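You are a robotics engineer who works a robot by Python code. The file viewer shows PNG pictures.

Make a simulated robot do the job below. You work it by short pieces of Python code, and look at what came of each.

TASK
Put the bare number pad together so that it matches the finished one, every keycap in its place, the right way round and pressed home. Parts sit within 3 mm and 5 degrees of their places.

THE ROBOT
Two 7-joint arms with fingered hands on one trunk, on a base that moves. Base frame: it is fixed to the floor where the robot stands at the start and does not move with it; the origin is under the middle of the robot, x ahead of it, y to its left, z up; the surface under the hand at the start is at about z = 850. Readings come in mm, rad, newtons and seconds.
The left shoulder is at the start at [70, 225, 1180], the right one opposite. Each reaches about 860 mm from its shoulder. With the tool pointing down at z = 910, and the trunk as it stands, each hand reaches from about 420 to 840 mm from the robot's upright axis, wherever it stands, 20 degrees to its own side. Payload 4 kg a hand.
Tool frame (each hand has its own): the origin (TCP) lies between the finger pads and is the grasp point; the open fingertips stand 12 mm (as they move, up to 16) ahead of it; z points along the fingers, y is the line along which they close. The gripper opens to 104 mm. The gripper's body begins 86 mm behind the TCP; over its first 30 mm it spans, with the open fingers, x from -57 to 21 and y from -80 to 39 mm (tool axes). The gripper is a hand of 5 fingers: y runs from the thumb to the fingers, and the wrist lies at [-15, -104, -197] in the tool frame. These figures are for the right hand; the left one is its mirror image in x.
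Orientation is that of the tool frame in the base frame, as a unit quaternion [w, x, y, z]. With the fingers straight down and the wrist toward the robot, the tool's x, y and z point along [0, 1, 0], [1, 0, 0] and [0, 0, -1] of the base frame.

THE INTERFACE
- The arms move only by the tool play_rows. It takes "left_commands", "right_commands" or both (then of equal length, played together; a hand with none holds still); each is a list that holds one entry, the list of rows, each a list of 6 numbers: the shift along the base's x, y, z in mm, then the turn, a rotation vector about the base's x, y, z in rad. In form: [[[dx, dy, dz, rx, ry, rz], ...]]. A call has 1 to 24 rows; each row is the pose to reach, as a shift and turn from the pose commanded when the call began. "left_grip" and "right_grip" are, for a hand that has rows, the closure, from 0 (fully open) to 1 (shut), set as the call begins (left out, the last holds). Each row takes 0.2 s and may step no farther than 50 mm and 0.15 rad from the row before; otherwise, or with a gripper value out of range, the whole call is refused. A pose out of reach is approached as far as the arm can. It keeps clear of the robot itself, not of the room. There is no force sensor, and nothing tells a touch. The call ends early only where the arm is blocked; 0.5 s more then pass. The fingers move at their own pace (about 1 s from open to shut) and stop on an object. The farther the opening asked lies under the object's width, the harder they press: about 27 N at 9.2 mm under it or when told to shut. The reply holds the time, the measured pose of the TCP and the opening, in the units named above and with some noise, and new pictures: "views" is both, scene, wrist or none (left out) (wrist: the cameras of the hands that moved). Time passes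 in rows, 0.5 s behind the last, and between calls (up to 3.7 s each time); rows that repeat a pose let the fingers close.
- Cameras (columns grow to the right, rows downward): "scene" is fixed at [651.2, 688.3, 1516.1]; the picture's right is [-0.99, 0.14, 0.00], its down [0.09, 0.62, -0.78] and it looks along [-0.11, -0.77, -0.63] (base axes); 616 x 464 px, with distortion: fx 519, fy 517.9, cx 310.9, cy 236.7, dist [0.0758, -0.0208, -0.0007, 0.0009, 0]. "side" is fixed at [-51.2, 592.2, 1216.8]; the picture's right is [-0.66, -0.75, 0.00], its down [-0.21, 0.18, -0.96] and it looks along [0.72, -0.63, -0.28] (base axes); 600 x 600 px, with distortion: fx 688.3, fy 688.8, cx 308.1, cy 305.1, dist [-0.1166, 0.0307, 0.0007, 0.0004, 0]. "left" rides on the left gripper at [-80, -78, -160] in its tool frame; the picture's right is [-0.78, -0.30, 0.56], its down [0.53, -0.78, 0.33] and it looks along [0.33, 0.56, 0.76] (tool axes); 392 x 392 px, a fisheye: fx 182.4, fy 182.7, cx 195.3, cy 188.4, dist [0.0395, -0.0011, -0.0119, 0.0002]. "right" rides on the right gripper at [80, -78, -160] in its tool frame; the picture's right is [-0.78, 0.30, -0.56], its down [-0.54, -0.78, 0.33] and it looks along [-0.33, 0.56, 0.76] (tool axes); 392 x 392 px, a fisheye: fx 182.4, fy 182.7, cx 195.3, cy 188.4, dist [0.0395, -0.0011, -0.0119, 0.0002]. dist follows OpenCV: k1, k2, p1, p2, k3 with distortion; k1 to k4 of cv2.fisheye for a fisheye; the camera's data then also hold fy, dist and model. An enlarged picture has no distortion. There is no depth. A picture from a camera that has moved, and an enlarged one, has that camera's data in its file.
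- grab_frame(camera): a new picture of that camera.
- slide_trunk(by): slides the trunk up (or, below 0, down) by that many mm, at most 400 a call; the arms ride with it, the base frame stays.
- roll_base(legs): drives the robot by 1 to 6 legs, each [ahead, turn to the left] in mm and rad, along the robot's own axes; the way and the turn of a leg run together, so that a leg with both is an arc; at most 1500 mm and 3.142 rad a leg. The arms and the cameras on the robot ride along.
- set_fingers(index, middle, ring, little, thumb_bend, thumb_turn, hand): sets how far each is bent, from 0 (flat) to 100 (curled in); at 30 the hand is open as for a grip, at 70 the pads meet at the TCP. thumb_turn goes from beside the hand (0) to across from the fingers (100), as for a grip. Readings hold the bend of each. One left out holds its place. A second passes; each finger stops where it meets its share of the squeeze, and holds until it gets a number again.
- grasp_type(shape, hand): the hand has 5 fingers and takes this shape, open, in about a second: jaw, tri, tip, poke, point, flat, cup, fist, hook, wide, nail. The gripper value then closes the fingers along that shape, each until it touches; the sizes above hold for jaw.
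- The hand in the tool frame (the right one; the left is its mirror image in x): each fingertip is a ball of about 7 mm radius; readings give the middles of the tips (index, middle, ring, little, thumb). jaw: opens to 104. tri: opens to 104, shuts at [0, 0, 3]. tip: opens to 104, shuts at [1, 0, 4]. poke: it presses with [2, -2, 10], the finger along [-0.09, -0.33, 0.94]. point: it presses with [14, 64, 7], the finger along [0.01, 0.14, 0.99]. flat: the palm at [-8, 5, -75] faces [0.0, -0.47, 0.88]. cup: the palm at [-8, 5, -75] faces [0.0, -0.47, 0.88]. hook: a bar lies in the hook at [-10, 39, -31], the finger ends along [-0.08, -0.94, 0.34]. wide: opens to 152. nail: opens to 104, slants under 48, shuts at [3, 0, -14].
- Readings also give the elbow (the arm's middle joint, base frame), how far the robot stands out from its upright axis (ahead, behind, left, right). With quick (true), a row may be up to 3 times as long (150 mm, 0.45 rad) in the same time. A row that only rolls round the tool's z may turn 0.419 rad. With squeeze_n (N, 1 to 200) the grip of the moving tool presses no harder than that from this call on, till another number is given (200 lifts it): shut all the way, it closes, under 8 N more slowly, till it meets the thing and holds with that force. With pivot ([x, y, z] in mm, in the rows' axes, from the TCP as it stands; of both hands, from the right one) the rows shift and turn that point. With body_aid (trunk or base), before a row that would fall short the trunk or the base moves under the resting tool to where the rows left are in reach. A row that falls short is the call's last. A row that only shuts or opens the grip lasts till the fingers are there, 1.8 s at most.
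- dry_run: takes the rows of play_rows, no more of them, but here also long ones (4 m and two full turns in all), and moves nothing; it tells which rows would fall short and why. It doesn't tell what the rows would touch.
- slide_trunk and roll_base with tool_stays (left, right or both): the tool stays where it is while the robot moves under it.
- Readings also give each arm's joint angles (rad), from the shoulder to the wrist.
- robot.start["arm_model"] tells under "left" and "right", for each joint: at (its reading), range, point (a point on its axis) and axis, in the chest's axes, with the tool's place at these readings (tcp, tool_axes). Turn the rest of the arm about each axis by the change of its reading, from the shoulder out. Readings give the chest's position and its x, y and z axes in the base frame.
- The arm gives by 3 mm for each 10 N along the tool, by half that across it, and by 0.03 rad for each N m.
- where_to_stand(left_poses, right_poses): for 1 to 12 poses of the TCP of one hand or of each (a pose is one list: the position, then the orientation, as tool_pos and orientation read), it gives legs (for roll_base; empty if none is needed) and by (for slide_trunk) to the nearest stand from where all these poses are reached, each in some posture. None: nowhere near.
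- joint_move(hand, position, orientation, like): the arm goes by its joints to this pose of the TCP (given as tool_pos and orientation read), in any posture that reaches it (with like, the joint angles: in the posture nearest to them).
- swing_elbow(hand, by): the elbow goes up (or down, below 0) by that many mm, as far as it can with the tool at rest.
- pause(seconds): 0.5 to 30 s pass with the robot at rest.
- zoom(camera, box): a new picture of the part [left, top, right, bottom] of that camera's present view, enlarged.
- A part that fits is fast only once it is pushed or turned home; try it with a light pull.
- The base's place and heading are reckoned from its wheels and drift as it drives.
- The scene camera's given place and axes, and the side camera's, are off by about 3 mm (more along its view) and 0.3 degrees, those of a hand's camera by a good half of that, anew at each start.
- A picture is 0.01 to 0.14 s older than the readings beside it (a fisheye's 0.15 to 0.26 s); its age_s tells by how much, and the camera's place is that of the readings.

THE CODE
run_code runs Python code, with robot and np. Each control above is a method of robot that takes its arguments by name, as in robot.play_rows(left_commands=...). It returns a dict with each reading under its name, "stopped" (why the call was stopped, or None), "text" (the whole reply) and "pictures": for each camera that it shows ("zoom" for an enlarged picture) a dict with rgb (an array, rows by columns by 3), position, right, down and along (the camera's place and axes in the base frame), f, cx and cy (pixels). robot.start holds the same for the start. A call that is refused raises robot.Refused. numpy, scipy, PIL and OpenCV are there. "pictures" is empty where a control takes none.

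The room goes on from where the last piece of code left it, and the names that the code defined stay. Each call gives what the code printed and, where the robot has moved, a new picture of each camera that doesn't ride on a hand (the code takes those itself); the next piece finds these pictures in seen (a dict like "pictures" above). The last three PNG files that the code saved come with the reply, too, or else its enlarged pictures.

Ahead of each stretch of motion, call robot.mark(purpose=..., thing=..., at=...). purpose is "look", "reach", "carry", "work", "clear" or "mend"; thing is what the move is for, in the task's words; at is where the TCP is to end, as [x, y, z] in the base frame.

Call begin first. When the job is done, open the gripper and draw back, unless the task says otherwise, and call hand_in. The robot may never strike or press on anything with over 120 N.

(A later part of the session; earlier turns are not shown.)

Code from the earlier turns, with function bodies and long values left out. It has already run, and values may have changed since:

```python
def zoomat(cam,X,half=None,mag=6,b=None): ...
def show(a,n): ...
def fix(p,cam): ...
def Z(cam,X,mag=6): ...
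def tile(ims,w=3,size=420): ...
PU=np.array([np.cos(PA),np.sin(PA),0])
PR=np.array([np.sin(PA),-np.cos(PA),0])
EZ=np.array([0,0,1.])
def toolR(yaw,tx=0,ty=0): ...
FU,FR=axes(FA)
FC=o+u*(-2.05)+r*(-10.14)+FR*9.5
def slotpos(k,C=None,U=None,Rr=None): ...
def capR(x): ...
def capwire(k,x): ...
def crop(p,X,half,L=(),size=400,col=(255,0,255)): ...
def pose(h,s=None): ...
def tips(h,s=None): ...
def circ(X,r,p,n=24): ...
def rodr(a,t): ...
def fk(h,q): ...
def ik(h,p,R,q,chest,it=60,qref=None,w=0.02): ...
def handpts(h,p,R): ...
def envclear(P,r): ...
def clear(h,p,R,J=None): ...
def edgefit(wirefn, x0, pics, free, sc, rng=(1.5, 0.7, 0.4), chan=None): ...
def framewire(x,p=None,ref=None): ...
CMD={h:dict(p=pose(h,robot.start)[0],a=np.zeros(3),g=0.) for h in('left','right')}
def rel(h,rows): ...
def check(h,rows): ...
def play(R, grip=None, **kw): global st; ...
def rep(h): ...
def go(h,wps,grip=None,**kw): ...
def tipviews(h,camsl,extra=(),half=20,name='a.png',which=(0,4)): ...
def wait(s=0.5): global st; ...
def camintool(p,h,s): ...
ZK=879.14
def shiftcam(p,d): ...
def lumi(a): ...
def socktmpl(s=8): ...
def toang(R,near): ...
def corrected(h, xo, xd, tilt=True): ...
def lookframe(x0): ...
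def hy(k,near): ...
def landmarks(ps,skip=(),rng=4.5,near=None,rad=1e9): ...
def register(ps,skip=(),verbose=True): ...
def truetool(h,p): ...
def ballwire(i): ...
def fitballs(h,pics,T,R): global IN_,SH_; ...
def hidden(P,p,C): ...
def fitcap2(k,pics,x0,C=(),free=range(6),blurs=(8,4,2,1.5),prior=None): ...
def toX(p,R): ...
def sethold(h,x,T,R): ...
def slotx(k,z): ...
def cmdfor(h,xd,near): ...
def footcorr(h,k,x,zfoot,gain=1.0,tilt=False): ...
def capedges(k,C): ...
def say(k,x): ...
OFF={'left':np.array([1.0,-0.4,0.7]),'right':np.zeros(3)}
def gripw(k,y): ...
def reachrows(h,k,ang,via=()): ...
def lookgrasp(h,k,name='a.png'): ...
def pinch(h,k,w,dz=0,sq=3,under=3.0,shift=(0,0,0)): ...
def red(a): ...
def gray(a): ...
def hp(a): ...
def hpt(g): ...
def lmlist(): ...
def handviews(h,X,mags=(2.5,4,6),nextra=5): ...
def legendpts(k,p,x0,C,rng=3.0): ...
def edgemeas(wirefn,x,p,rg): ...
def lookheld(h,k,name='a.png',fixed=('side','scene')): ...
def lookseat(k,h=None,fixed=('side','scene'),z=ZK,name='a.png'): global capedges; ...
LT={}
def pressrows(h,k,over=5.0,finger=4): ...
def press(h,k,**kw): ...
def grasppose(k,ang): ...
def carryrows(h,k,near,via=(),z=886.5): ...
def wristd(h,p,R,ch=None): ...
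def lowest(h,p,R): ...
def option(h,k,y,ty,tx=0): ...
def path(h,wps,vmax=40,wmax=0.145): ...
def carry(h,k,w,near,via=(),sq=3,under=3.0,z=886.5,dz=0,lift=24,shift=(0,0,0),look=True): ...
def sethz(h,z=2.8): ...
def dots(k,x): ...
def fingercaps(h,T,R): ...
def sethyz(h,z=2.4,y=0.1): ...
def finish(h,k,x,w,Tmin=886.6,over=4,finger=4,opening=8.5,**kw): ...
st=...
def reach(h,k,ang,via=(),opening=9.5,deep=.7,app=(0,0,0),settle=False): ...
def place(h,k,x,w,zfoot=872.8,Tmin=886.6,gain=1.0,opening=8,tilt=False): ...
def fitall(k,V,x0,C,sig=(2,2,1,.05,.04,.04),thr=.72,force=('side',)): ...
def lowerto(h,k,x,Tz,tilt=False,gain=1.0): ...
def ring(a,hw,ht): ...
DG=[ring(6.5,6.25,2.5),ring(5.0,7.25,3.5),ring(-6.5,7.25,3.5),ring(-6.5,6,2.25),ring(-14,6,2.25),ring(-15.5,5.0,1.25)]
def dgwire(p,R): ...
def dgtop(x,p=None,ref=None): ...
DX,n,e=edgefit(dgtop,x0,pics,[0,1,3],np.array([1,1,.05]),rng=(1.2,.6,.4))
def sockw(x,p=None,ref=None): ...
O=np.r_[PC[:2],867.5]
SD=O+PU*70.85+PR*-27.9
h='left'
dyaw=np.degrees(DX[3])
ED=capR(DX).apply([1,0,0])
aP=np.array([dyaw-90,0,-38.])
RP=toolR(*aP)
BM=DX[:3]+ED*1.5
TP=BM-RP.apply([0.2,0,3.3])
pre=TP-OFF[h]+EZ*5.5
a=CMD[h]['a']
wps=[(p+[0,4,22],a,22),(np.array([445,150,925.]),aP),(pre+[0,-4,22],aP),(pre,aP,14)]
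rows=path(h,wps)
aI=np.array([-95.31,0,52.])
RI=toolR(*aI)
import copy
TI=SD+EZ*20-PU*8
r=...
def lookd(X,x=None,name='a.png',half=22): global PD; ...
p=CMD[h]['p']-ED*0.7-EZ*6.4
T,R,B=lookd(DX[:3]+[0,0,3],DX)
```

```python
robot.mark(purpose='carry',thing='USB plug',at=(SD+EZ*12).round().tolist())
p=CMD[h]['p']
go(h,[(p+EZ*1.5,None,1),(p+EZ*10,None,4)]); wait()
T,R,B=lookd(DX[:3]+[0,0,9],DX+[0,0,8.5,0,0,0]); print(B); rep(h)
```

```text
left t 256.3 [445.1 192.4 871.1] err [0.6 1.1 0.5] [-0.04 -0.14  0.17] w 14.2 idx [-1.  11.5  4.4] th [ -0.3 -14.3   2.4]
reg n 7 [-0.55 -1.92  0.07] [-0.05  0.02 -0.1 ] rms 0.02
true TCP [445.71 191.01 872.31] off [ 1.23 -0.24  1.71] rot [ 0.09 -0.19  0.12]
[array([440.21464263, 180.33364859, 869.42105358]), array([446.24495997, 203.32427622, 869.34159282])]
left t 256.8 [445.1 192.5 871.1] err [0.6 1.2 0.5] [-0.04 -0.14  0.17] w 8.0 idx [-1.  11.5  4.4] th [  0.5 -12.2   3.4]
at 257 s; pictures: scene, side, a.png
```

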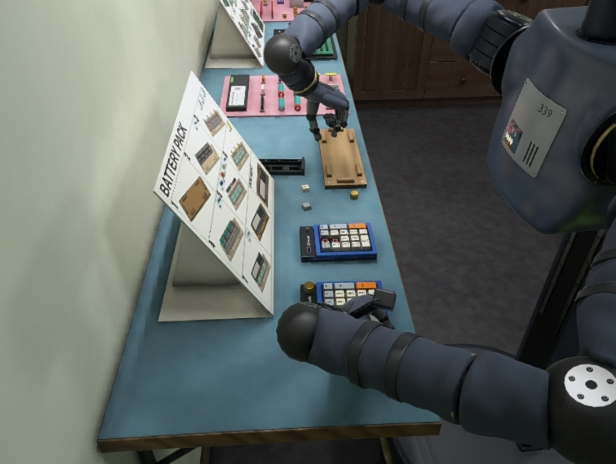

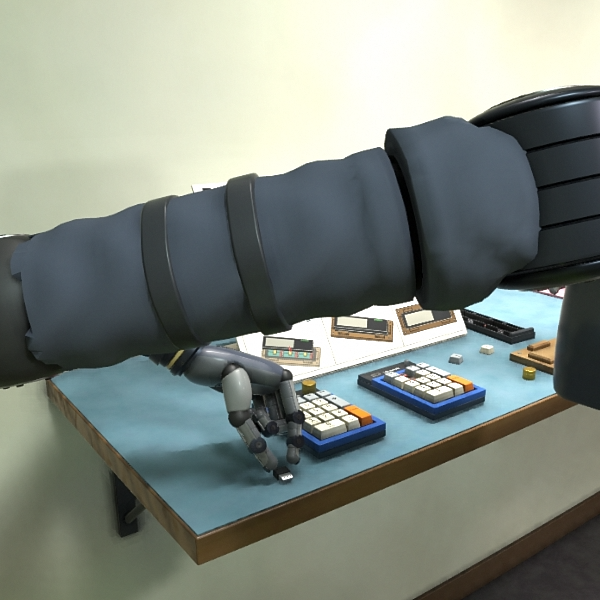

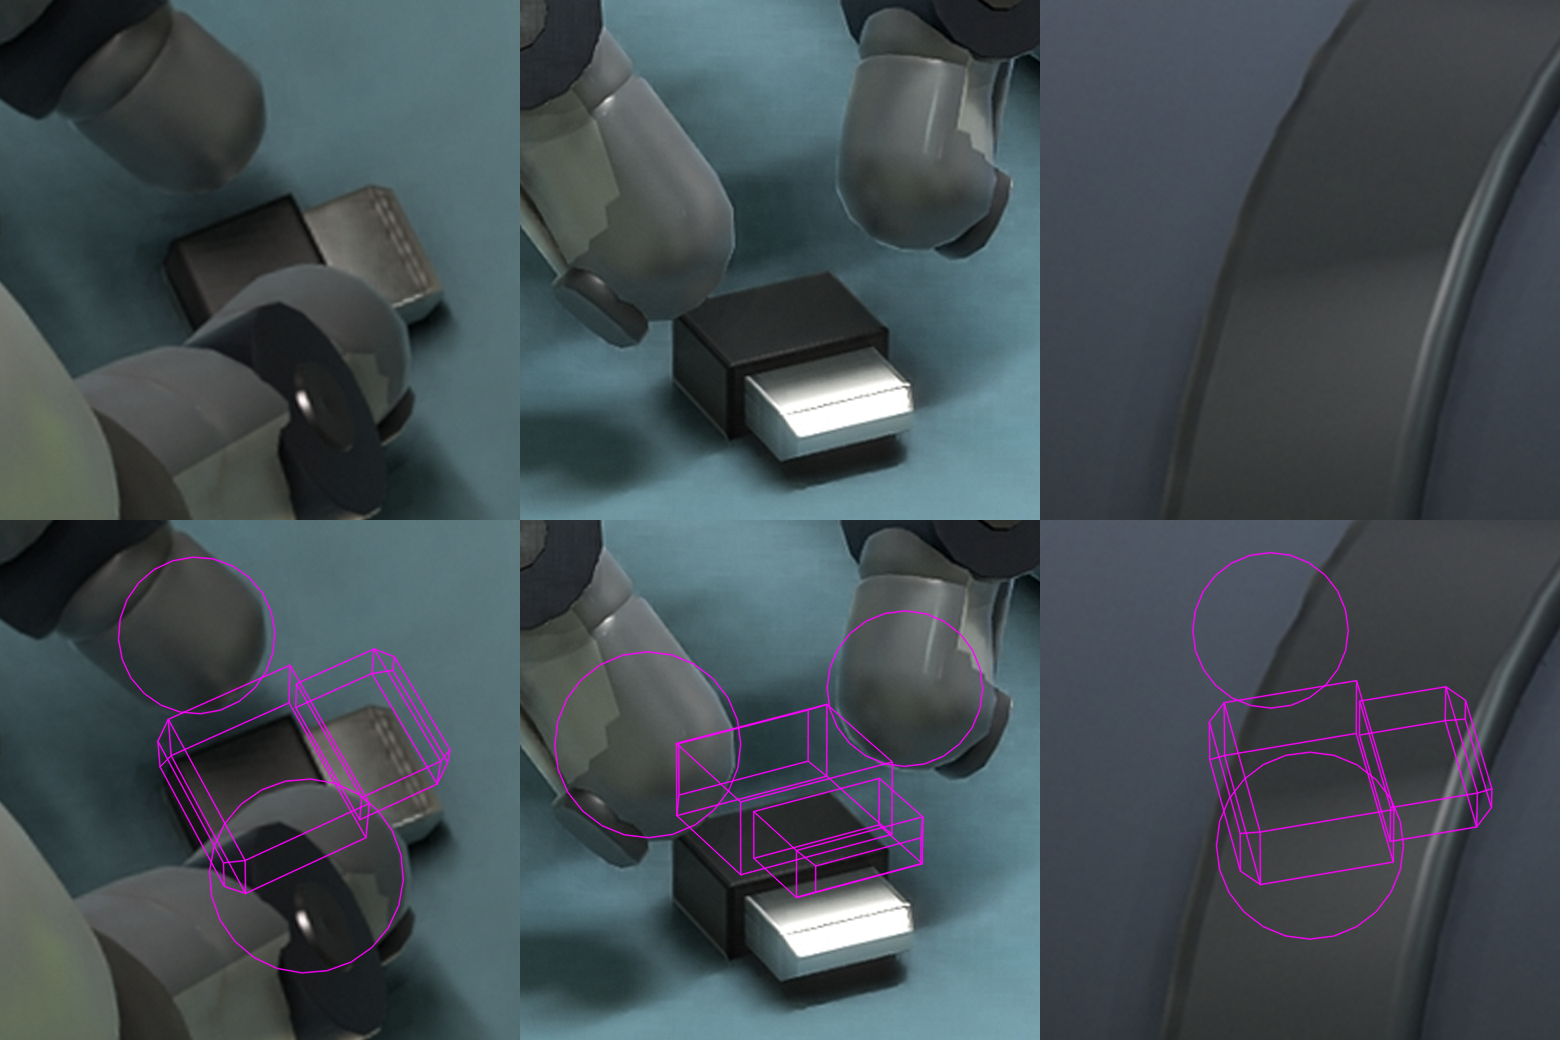

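```python
DX,n,e=edgefit(dgtop,DX+[-.6,.2,0,0,0,0],[PD['side']],[0,1,3],np.array([1,1,.05]),rng=(1.0,.5,.4)); print(DX,np.degrees(DX[3]),n,e)
for k in('7','Num'):
    for ty in(-35,-38,-42,-45):
        R_=toolR(-95.3,0,ty); T_=slotpos(k)+PU*5.5+EZ*(ZK+7.5); print(k,ty,np.round(clear(h,T_,R_),0))
ED=capR(DX).apply([1,0,0]); dyaw=np.degrees(DX[3])
aN=np.array([dyaw-90,0,0.]); RN=toolR(*aN)
pN=DX[:3]-RN.apply([-2,0,0])-OFF[h]; pN[2]=897
robot.mark(purpose='mend',thing='USB plug',at=[round(pN[0]),round(pN[1]),860])
go(h,[(pN,aN)],grip=30,squeeze_n=5)
st=robot.grasp_type(shape='nail',hand=h); CMD[h]['g']=104; rep(h)
go(h,[(pN-EZ*3,None,2),(pN-EZ*27,None,12)],grip=24.5); wait()
T,R,B=lookd(DX[:3]+[0,0,10],DX,half=30); print(B); print(np.array(st['left_fingertips']))
```

```text
[ 4.40974508e+02  1.92556530e+02  8.54700000e+02 -2.42166597e-01
  0.00000000e+00  0.00000000e+00] -13.875123922016888 13 0.02
7 -35 [ 32. 177.]
7 -38 [ 22. 170.]
7 -42 [  8. 160.]
7 -45 [ -2. 153.]
Num -35 [ 15. 158.]
Num -38 [  5. 151.]
Num -42 [ -8. 141.]
Num -45 [-18. 134.]
left t 258.2 [442.9 191.6 898. ] err [ 0.6 -0.1  1. ] [-0.27 -0.31 -0.02] w 30.4 idx [-0.3 22.9  4.2] th [ -0.4 -23.6   3.2]
left t 259.1 [442.3 190.7 898.1] err [-0.  -1.   1.1] [-0.23  0.03 -0.13] w 92.8 idx [-0.2 54.6  4.5] th [  0.2 -59.    1.1]
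left t 260.4 [441.9 192.  869.5] err [-0.4  0.3 -0.5] [-0.23  0.03 -0.13] w 36.2 idx [ -2.5  21.3 -14.1] th [ -2.  -24.  -15.1]
reg n 2 [-0.55 -2.59 -0.2 ] [ 0.02  0.06 -0.15] rms 0.01
true TCP [442.57 191.72 870.63] off [0.25 0.04 0.63] rot [-0.3  -0.03  0.01]
[array([434.70961219, 174.56665545, 884.2162993 ]), array([444.92573073, 212.22726052, 886.42531451])]
[[ -3.5  18.6 -13.5]
 [  9.   -4.4 -47.5]
 [ 24.8  -6.9 -55.8]
 [ 35.4  -8.3 -61.9]
 [ -2.6 -20.4 -15.9]]
at 261 s; pictures: scene, side, a.png
```

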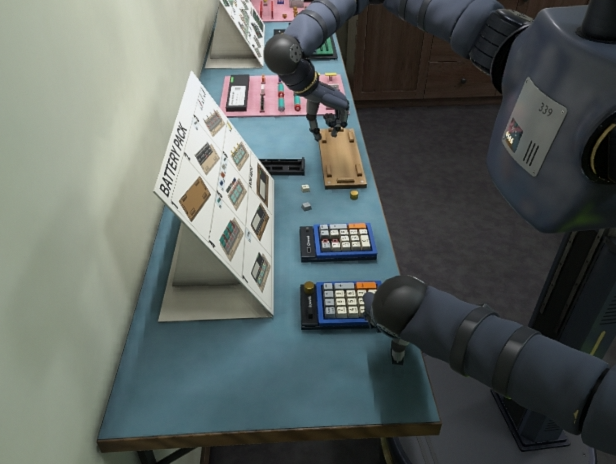

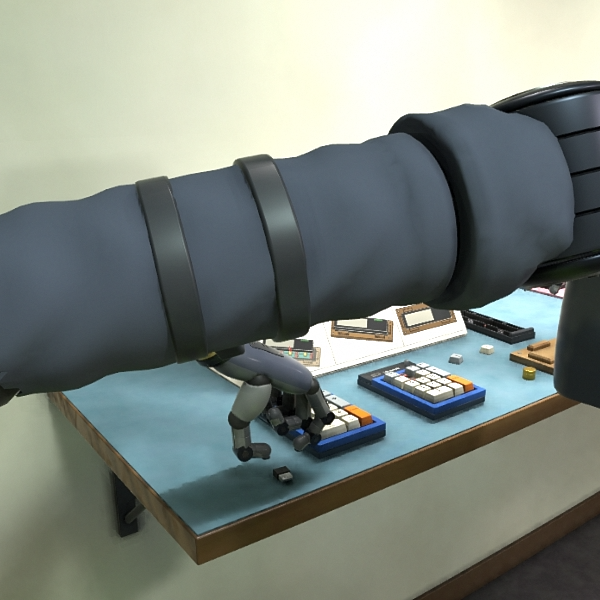

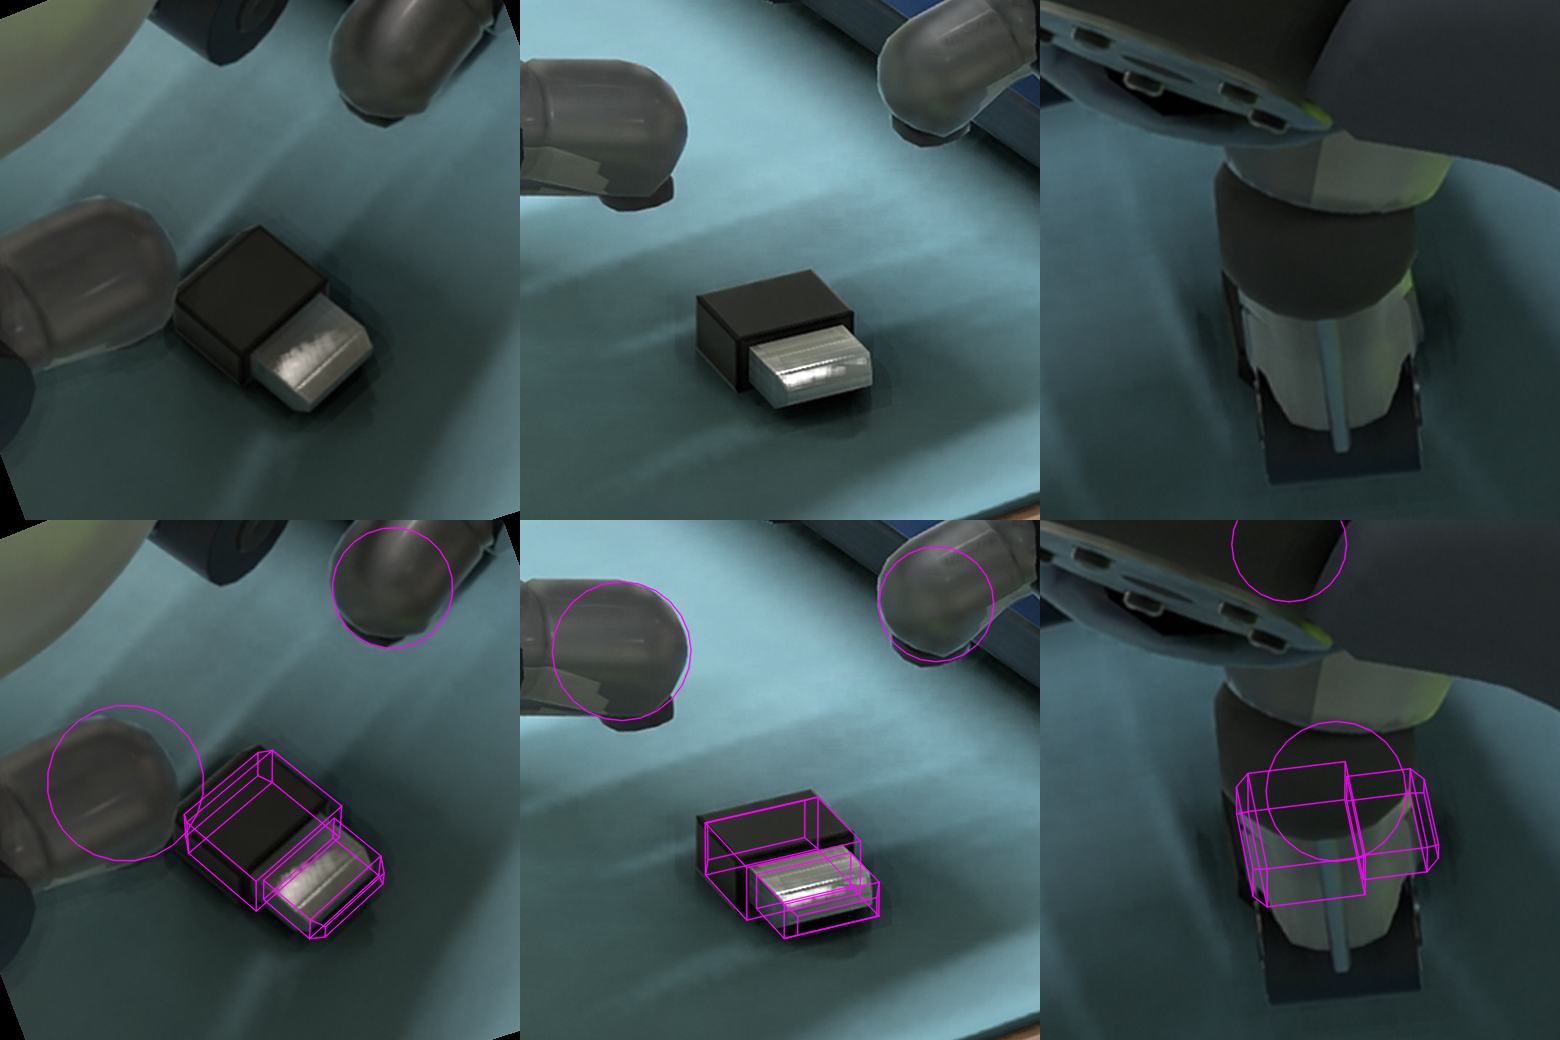

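```python
wait(.5); rep(h)
T,R,B=lookd(DX[:3]+[0,0,10],None,half=30)
DX,n,e=edgefit(dgtop,np.r_[442.4,192.5,854.7,np.radians(-10.5),0,0],[PD['side'],PD['hand'][2]],[0,1,3],np.array([1,1,.05]),rng=(1.0,.5,.4)); print(DX,np.degrees(DX[3]),n,e)
ims=[]
for X in B:
    ims+=[crop(Z('side',X,6),X,16,(),520),crop(PD['hand'][1],X,16,(),520)]
for p in(PD['side'],PD['hand'][2]): ims.append(crop(p,DX[:3]-[4,0,0],16,dgwire(DX[:3],capR(DX)),520))
show(tile(ims,2,520),'a.png'); print(B)
```

```text
left t 261.5 [442.1 192.  869.3] err [-0.2  0.3 -0.7] [-0.23  0.03 -0.13] w 24.9 idx [ -2.2  19.  -14.3] th [ -2.1 -20.2 -15.7]
reg n 1 [-1.78 -0.54  0.17] [-0.03  0.02 -0.09] rms 0.00
true TCP [441.52 193.58 871.12] off [-0.8   1.91  1.12] rot [-0.35 -0.06  0.07]
[ 4.41016749e+02  1.92564053e+02  8.54700000e+02 -2.43862045e-01
  0.00000000e+00  0.00000000e+00] -13.97226597882811 22 0.04
[array([434.83354898, 175.74285567, 885.52122804]), array([444.28226287, 213.7946967 , 886.69987126])]
at 261 s; pictures: scene, side, a.png
```

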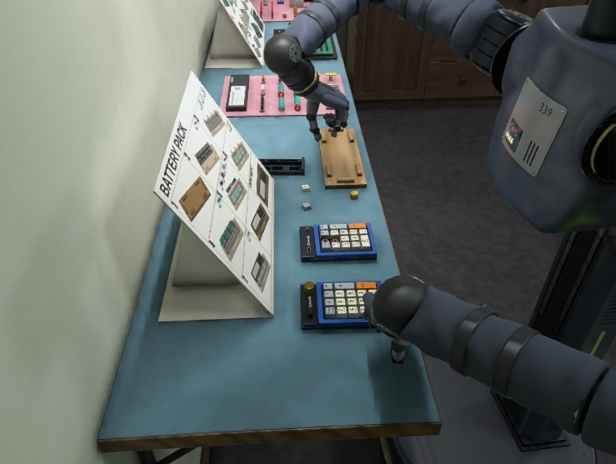

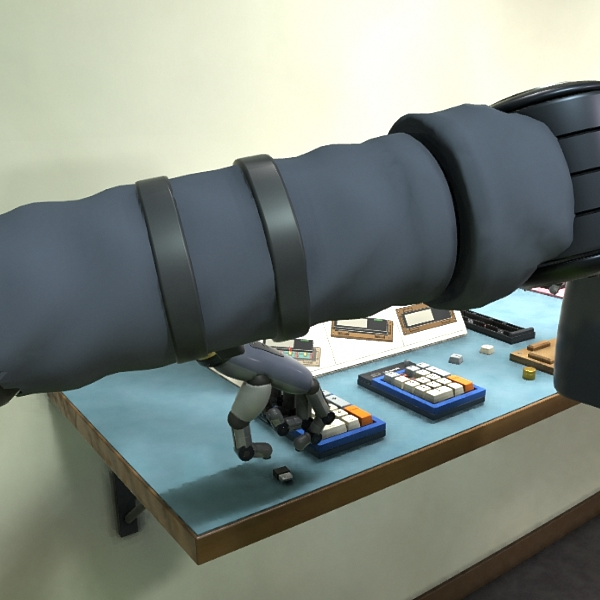

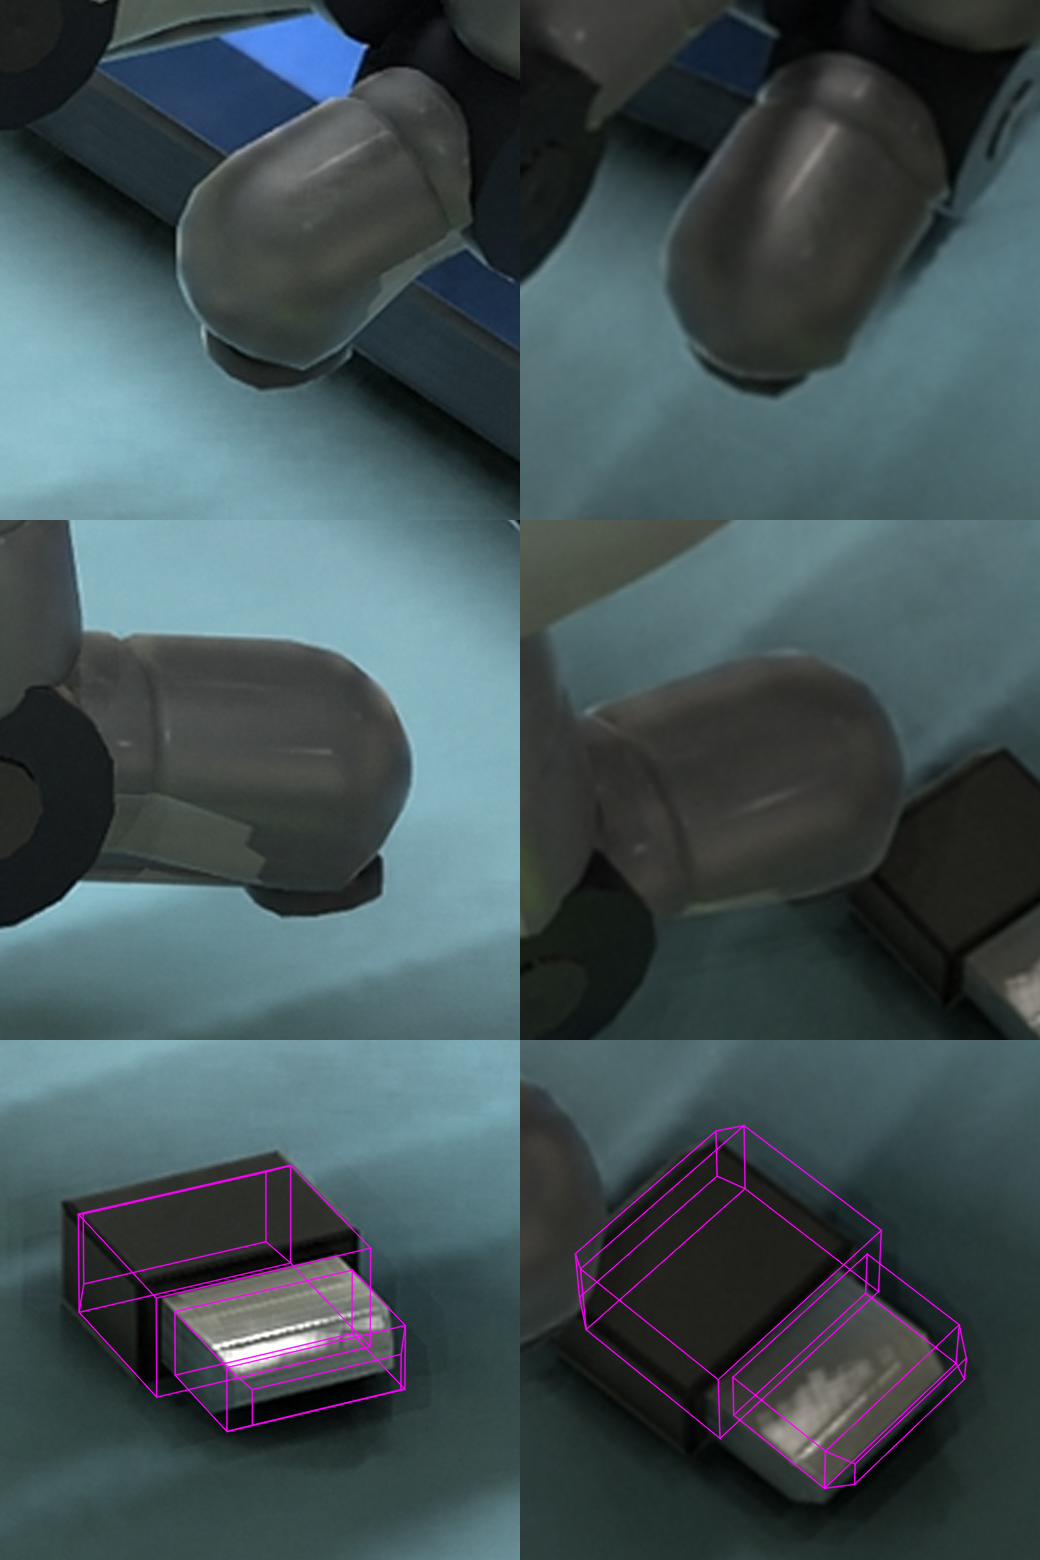

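```python
DX[:2]=[442.45,192.2]
T=CMD[h]['p']+[0.3,0.2,0.8]; R=CMD[h]['R']
cand=[(R.apply([-1,36,-22])+T,8.5),(R.apply([10,34,-26])+T,9),(R.apply([3,46,-45])+T,9)]
X=cand[0][0]
ps=[Z('side',X,5),fix(zoomat(h,X,mag=2.5),h)]
ims=[]
for p in ps: ims.append(crop(p,X,45,sum([circ(c,r,p) for c,r in cand],[]),700))
show(tile(ims,2,700),'a.png')
for c,r in cand: print(c.round(1),'r of finished pad',((c-FC)@FR).round(1),'u',((c-FC)@FU).round(1))
```

```text
[433.  157.2 892.8] r of finished pad -61.6 u -65.9
[444.2 156.5 896.8] r of finished pad -62.1 u -54.7
[434.5 146.5 915.8] r of finished pad -51.2 u -63.3
at 261 s; pictures: a.png
```

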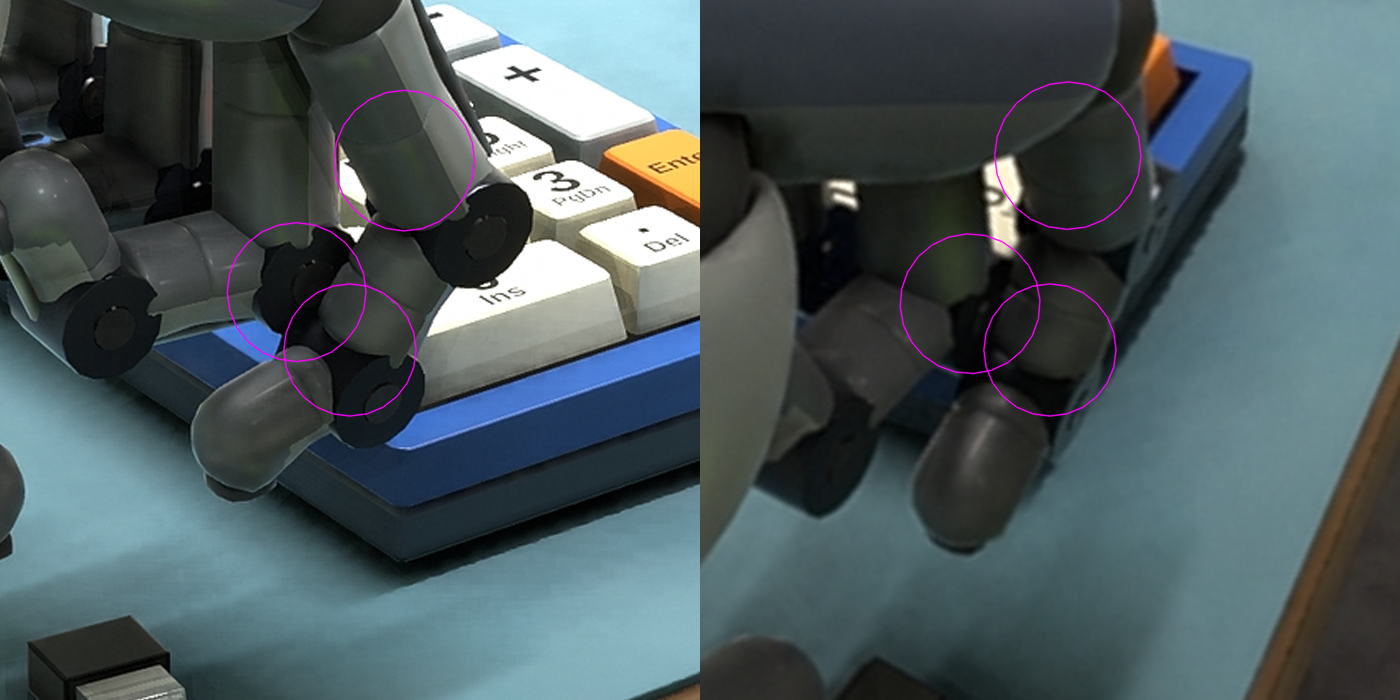

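```python
def croppt(p,X,half,size,px,o,n):
    d=np.linalg.norm(X-p['position']); al=(X-p['position'])/d
    rt=np.cross(al,EZ); rt/=np.linalg.norm(rt); upv=np.cross(rt,al); s=size/(2*half)
    Y=X+rt*(px[0]-size/2)/s-upv*(px[1]-size/2)/s; v=Y-p['position']; return p['position']+v*((o-p['position'])@n)/(v@n)
nx=R.apply([1,0,0])
for nm,px,tx in(('PIP',(486,237),-6.5),('DIP',(388,397),-9),('mDIP',(112,327),2),('mPIP',(312,280),3)):
    Y=croppt(ps[0],X,45,700,px,T+nx*tx,nx)+nx*7
    Yl=Y-EZ*26.5
    print(nm,R.inv().apply(Y-T).round(1),'lowered',Yl.round(1),'r',((Yl-FC)@FR).round(1),'u',((Yl-FC)@FU).round(1))
```

```text
PIP [  0.5  52.8 -36.7] lowered [430.4 140.5 881. ] r -44.8 u -66.7
DIP [ -2.   37.3 -18.5] lowered [431.7 156.2 862.8] r -60.5 u -67.1
mDIP [  9.    3.7 -31.4] lowered [450.5 186.1 875.7] r -92.3 u -51.7
mPIP [ 10.   32.6 -31.1] lowered [444.5 157.8 875.4] r -63.5 u -54.5
at 261 s; pictures: none, as the robot has not moved
```

```python
ED=capR(DX).apply([1,0,0]); aN=np.array([-105,0,0.]); RN=toolR(*aN)
pN=DX[:3]-ED*0.7-RN.apply([-2.15,-0.6,0])-[0.4,0.2,0]; pN[2]=843.4
print(pN)
go(h,[(pN+EZ*5,aN,11),(pN,aN,2.5)])
go(h,[(pN,None)],grip=0,squeeze_n=5); wait(); rep(h)
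T,R,B=lookd(DX[:3]+[0,0,4],DX,half=22)
```

```text
[443.2921602  191.03300009 843.4       ]
left t 262.5 [444.  190.4 843.9] err [ 0.7 -0.6  0.5] [-0.33  0.16  0.3 ] w 25.1 idx [ -2.5  18.5 -13.8] th [ -2.1 -20.2 -15.7]
left t 263.8 [444.  190.5 843.9] err [ 0.7 -0.5  0.5] [-0.23  0.03  0.3 ] w 11.6 idx [ -4.6  12.2 -13.8] th [ -3.3 -14.3 -16.5]
left t 264.3 [443.9 190.5 844. ] err [ 0.6 -0.5  0.6] [-0.34  0.04  0.3 ] w 11.3 idx [ -4.6  12.2 -13.8] th [ -3.3 -14.3 -16.5]
NO landmarks
true TCP [444.19 193.81 842.83] off [ 0.9   2.78 -0.57] rot [-0.27 -0.06  0.38]
at 264 s; pictures: scene, side, a.png
```

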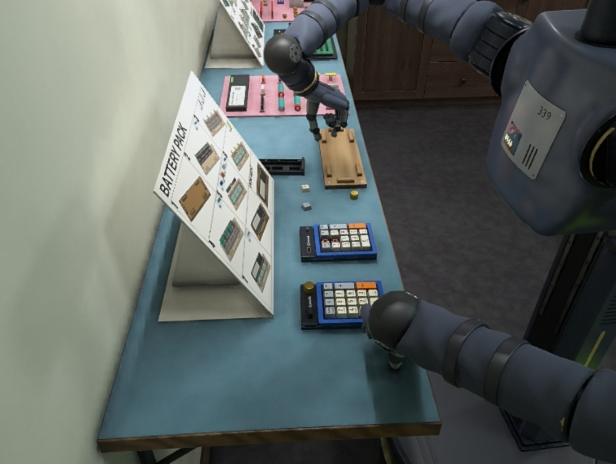

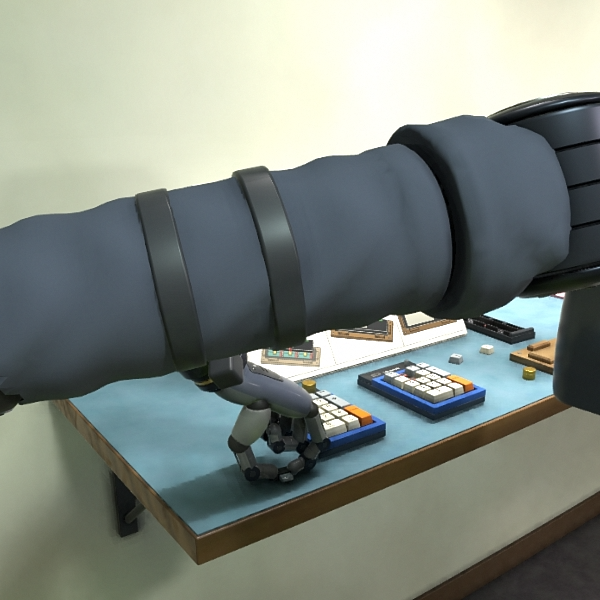

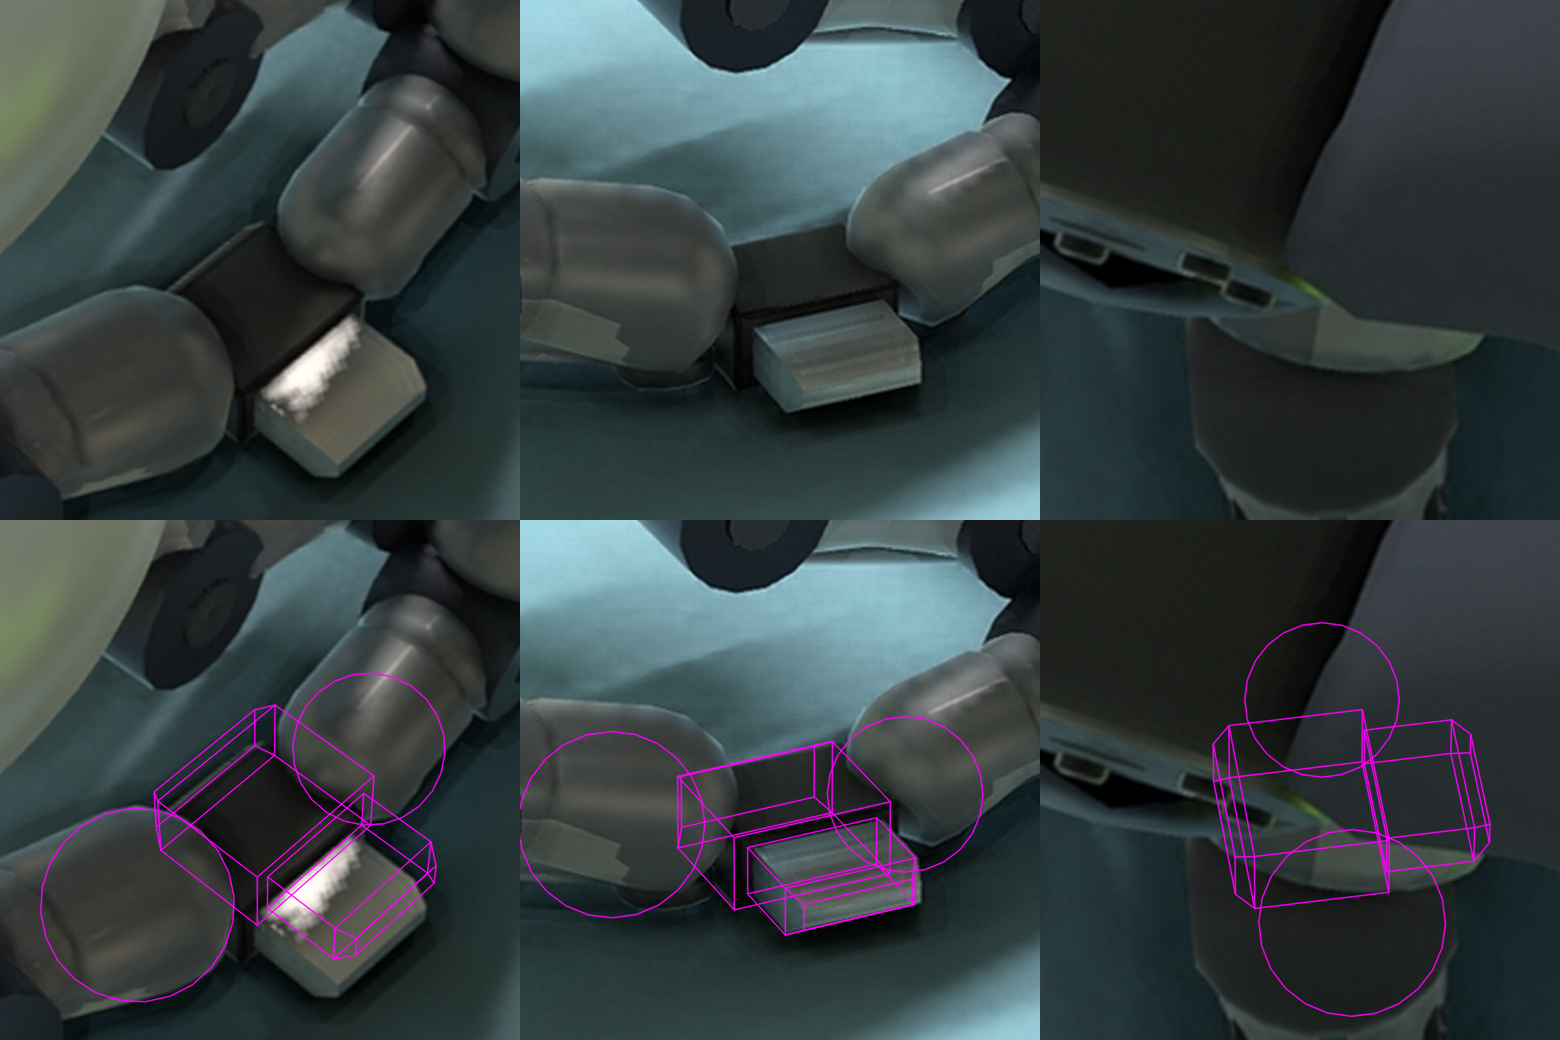

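```python
robot.mark(purpose='carry',thing='USB plug',at=(slotpos('7')+EZ*873).round().tolist())
p=CMD[h]['p']
go(h,[(p+EZ*8,None,8)]); 
x=DX+[0,0,8,0,0,0]
ps=Z('side',x[:3],6); show(tile([crop(ps,x[:3],22,(),520),crop(ps,x[:3],22,dgwire(x[:3],capR(x)),520)],2,520),'a.png')
```

```text
left t 264.9 [444.2 192.2 850.8] err [ 0.9  1.2 -0.6] [-0.23  0.03  0.3 ] w 11.2 idx [ -4.6  12.2 -13.8] th [ -3.3 -14.3 -16.5]
at 265 s; pictures: scene, side, a.png
```

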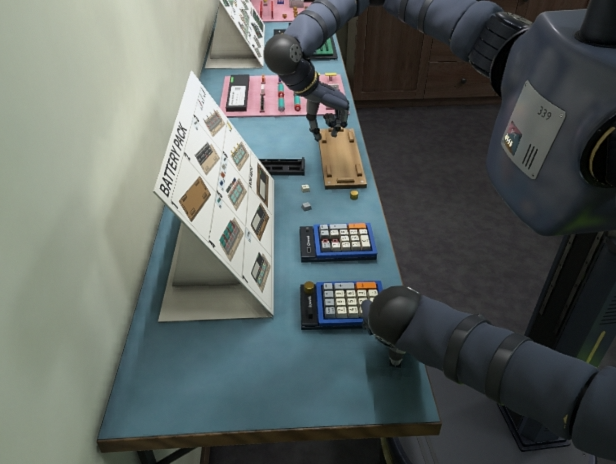

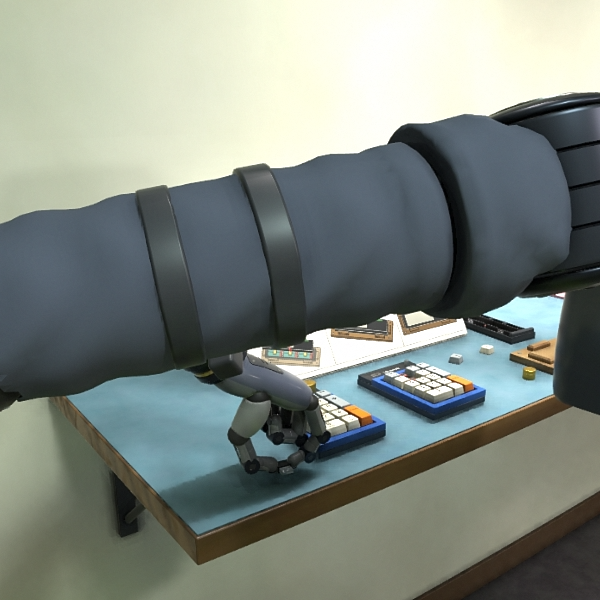

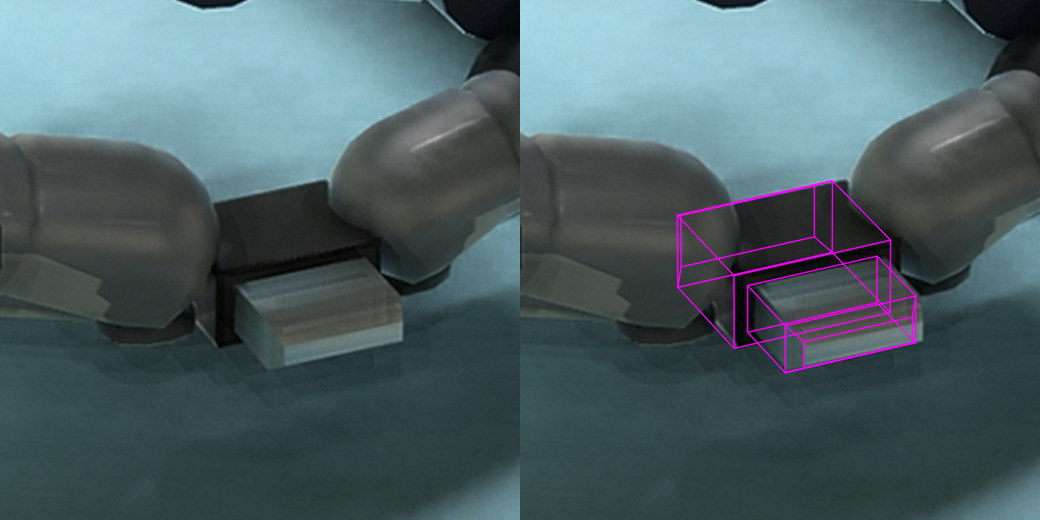

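```python
xo=DX+[0,-0.6,8,0,0,0]
xd=np.r_[slotpos('7')[:2]+PU[:2]*2,ZK+3.5+3.5,np.radians(-5.31),0,0]
q,aq=corrected(h,xo,xd,tilt=False); print(q,aq)
p=CMD[h]['p']; a=CMD[h]['a']
wps=[(p+EZ*8,a,8),(p+[0,0,24],a,16),(p+[3,-12,38],a,20),(q+[-4,16,13],aq,40),(q+EZ*6,aq,18),(q,aq,6)]
if check(h,path(h,wps)):
    go(h,wps); wait()
    T,R,B=lookd(xd[:3],xd,half=22); rep(h)
```

```text
[495.2810122  -51.93866824 874.84      ] [-96.33773402   0.           0.        ]
rows 11 sign 81 wall 288 every row is in reach
left t 267.4 [496.1 -51.9 873.8] err [ 0.8  0.  -1. ] [ 0.01  0.11 -0.2 ] w 11.2 idx [ -4.6  12.2 -13.8] th [ -3.3 -14.3 -16.5]
reg n 9 [ 0.27 -3.27  1.58] [ 0.1   0.01 -0.01] rms 0.04
true TCP [495.52 -52.   876.31] off [ 0.24 -0.06  1.47] rot [-0.08 -0.09  0.07]
left t 267.9 [496.6 -50.3 875. ] err [1.3 1.6 0.2] [-0.12 -0.11 -0.09] w 11.2 idx [ -4.6  12.2 -13.8] th [ -3.3 -14.3 -16.5]
at 268 s; pictures: scene, side, a.png
```

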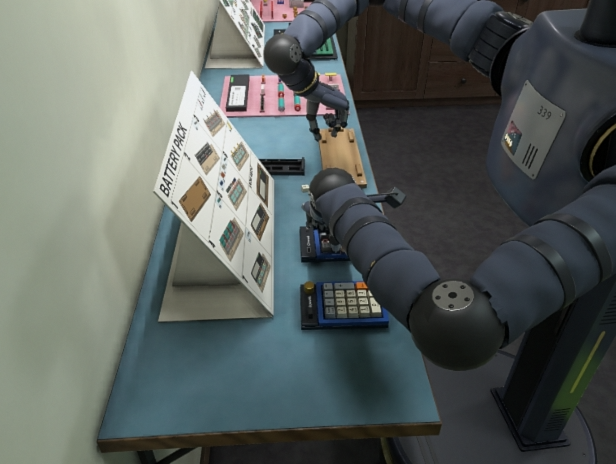

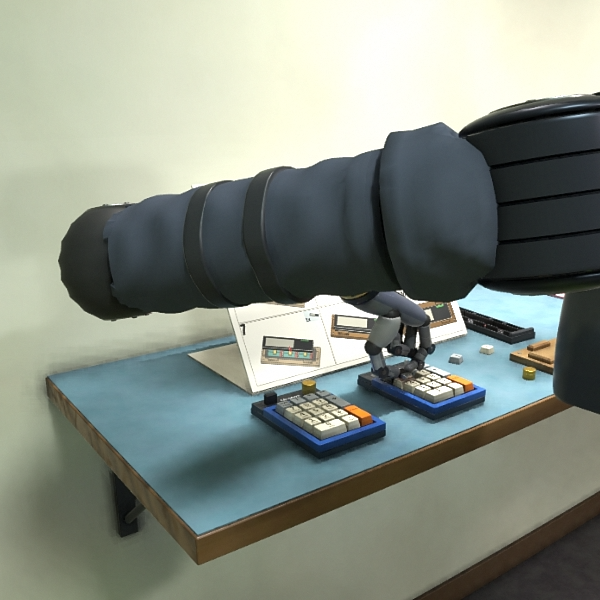

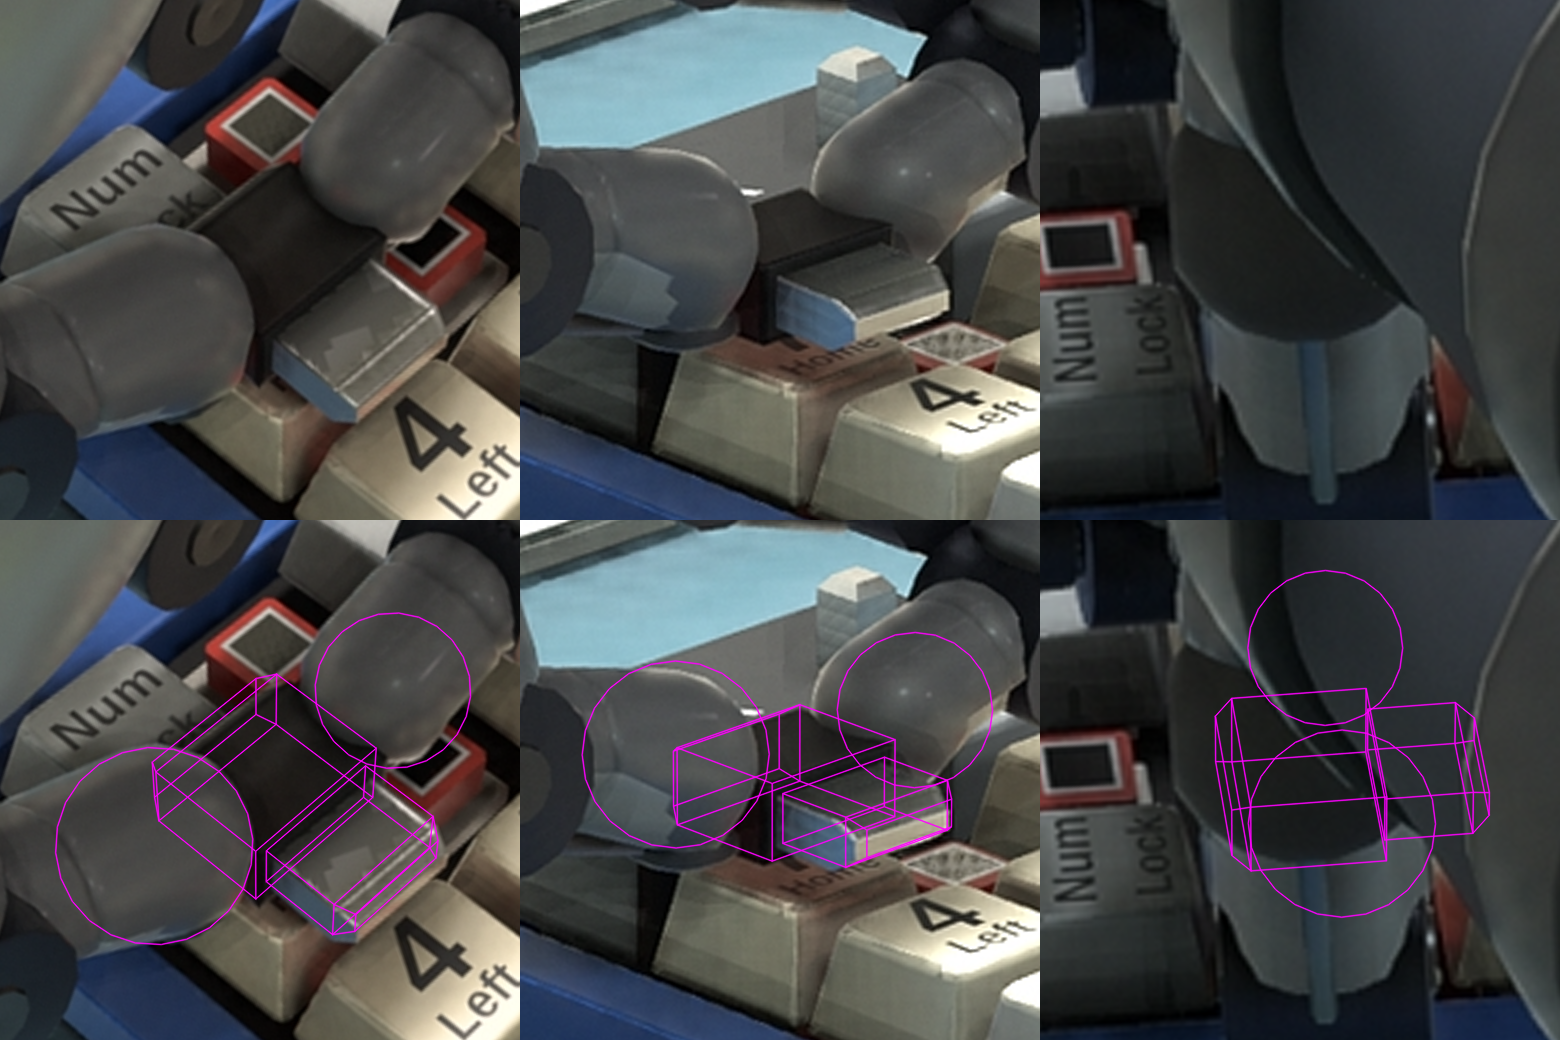

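```python
from scipy.spatial import ConvexHull
def piece(V):
    H=ConvexHull(V); eq=np.unique(H.equations.round(4),axis=0); E=[]
    for i in range(len(V)):
        for j in range(i):
            f=[k for k,e in enumerate(eq) if abs(V[i]@e[:3]+e[3])<.02 and abs(V[j]@e[:3]+e[3])<.02]
            if len(f)==2: E.append((V[i],V[j],f))
    return eq,E
DPC=[piece(np.vstack(DG[:3])),piece(np.vstack(DG[3:]))]
OCC=[]
def hits(eq,a,c):
    d=c-a; d=d/np.linalg.norm(d); t0,t1=0.3,1e3
    for e in eq:
        den=e[:3]@d; num=-(e[:3]@a+e[3])-0.05
        if abs(den)<1e-9:
            if num<0: return False
        elif den>0: t1=min(t1,num/den)
        else: t0=max(t0,num/den)
    return t0<t1
def dgvis(x,p,ref=None):
    ref=x if ref is None else ref; Rr=capR(ref); c=Rr.inv().apply(p['position']-ref[:3]); R=capR(x); L=[]
    for pi,(eq,E) in enumerate(DPC):
        for a,b,f in E:
            fr=[(eq[k][:3]@(c-a))>0 for k in f]
            if not any(fr) or np.linalg.norm(a-b)<3: continue
            if all(fr) and eq[f[0]][:3]@eq[f[1]][:3]>.5: continue
            n=max(1,int(round(np.linalg.norm(a-b)/4)))
            for i in range(n):
                s,t=a+(b-a)*i/n,a+(b-a)*(i+1)/n; m=(s+t)/2
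                if hits(DPC[1-pi][0],m,c): continue
                M=Rr.apply(m)+ref[:3]; d=p['position']-M; d/=np.linalg.norm(d)
                if any(((C-M)@d>-1) and np.linalg.norm(np.cross(C-M,d))<r+1 for C,r in OCC): continue
                L.append((R.apply(s)+x[:3],R.apply(t)+x[:3]))
    return L
def fitd(x0,free=(0,1,2,3,4,5),views=('hand','side'),occ=True,rng=(.9,.5,.3),name='a.png',half=17):
    global OCC
    OCC=fingercaps(h,*LT[h]) if occ else []
    ps=[PD[v][2] if v=='hand' else PD[v] for v in views]; sc=np.array([1,1,1,.06,.06,.06])[list(free)]
    x,n,e=edgefit(dgvis,x0,ps,free,sc,rng=rng)
    print('plug u %.2f r %.2f z %.2f'%((x[:3]-O)@PU,(x[:3]-O)@PR,x[2]),'ang',np.degrees(x[3:]).round(1),n,e)
    Xc=x[:3]+capR(x).apply([-4,0,0])
    show(tile([crop(p,Xc,half,(),520) for p in ps]+[crop(p,Xc,half,dgvis(x,p),520) for p in ps],len(ps),520),name); return x
x=fitd(xd+[-.2,0,-.3,0,0,0])
```

```text
plug u 19.86 r -28.93 z 886.49 ang [-6.3  5.2 -1.1] 92 0.12
at 268 s; pictures: a.png
```

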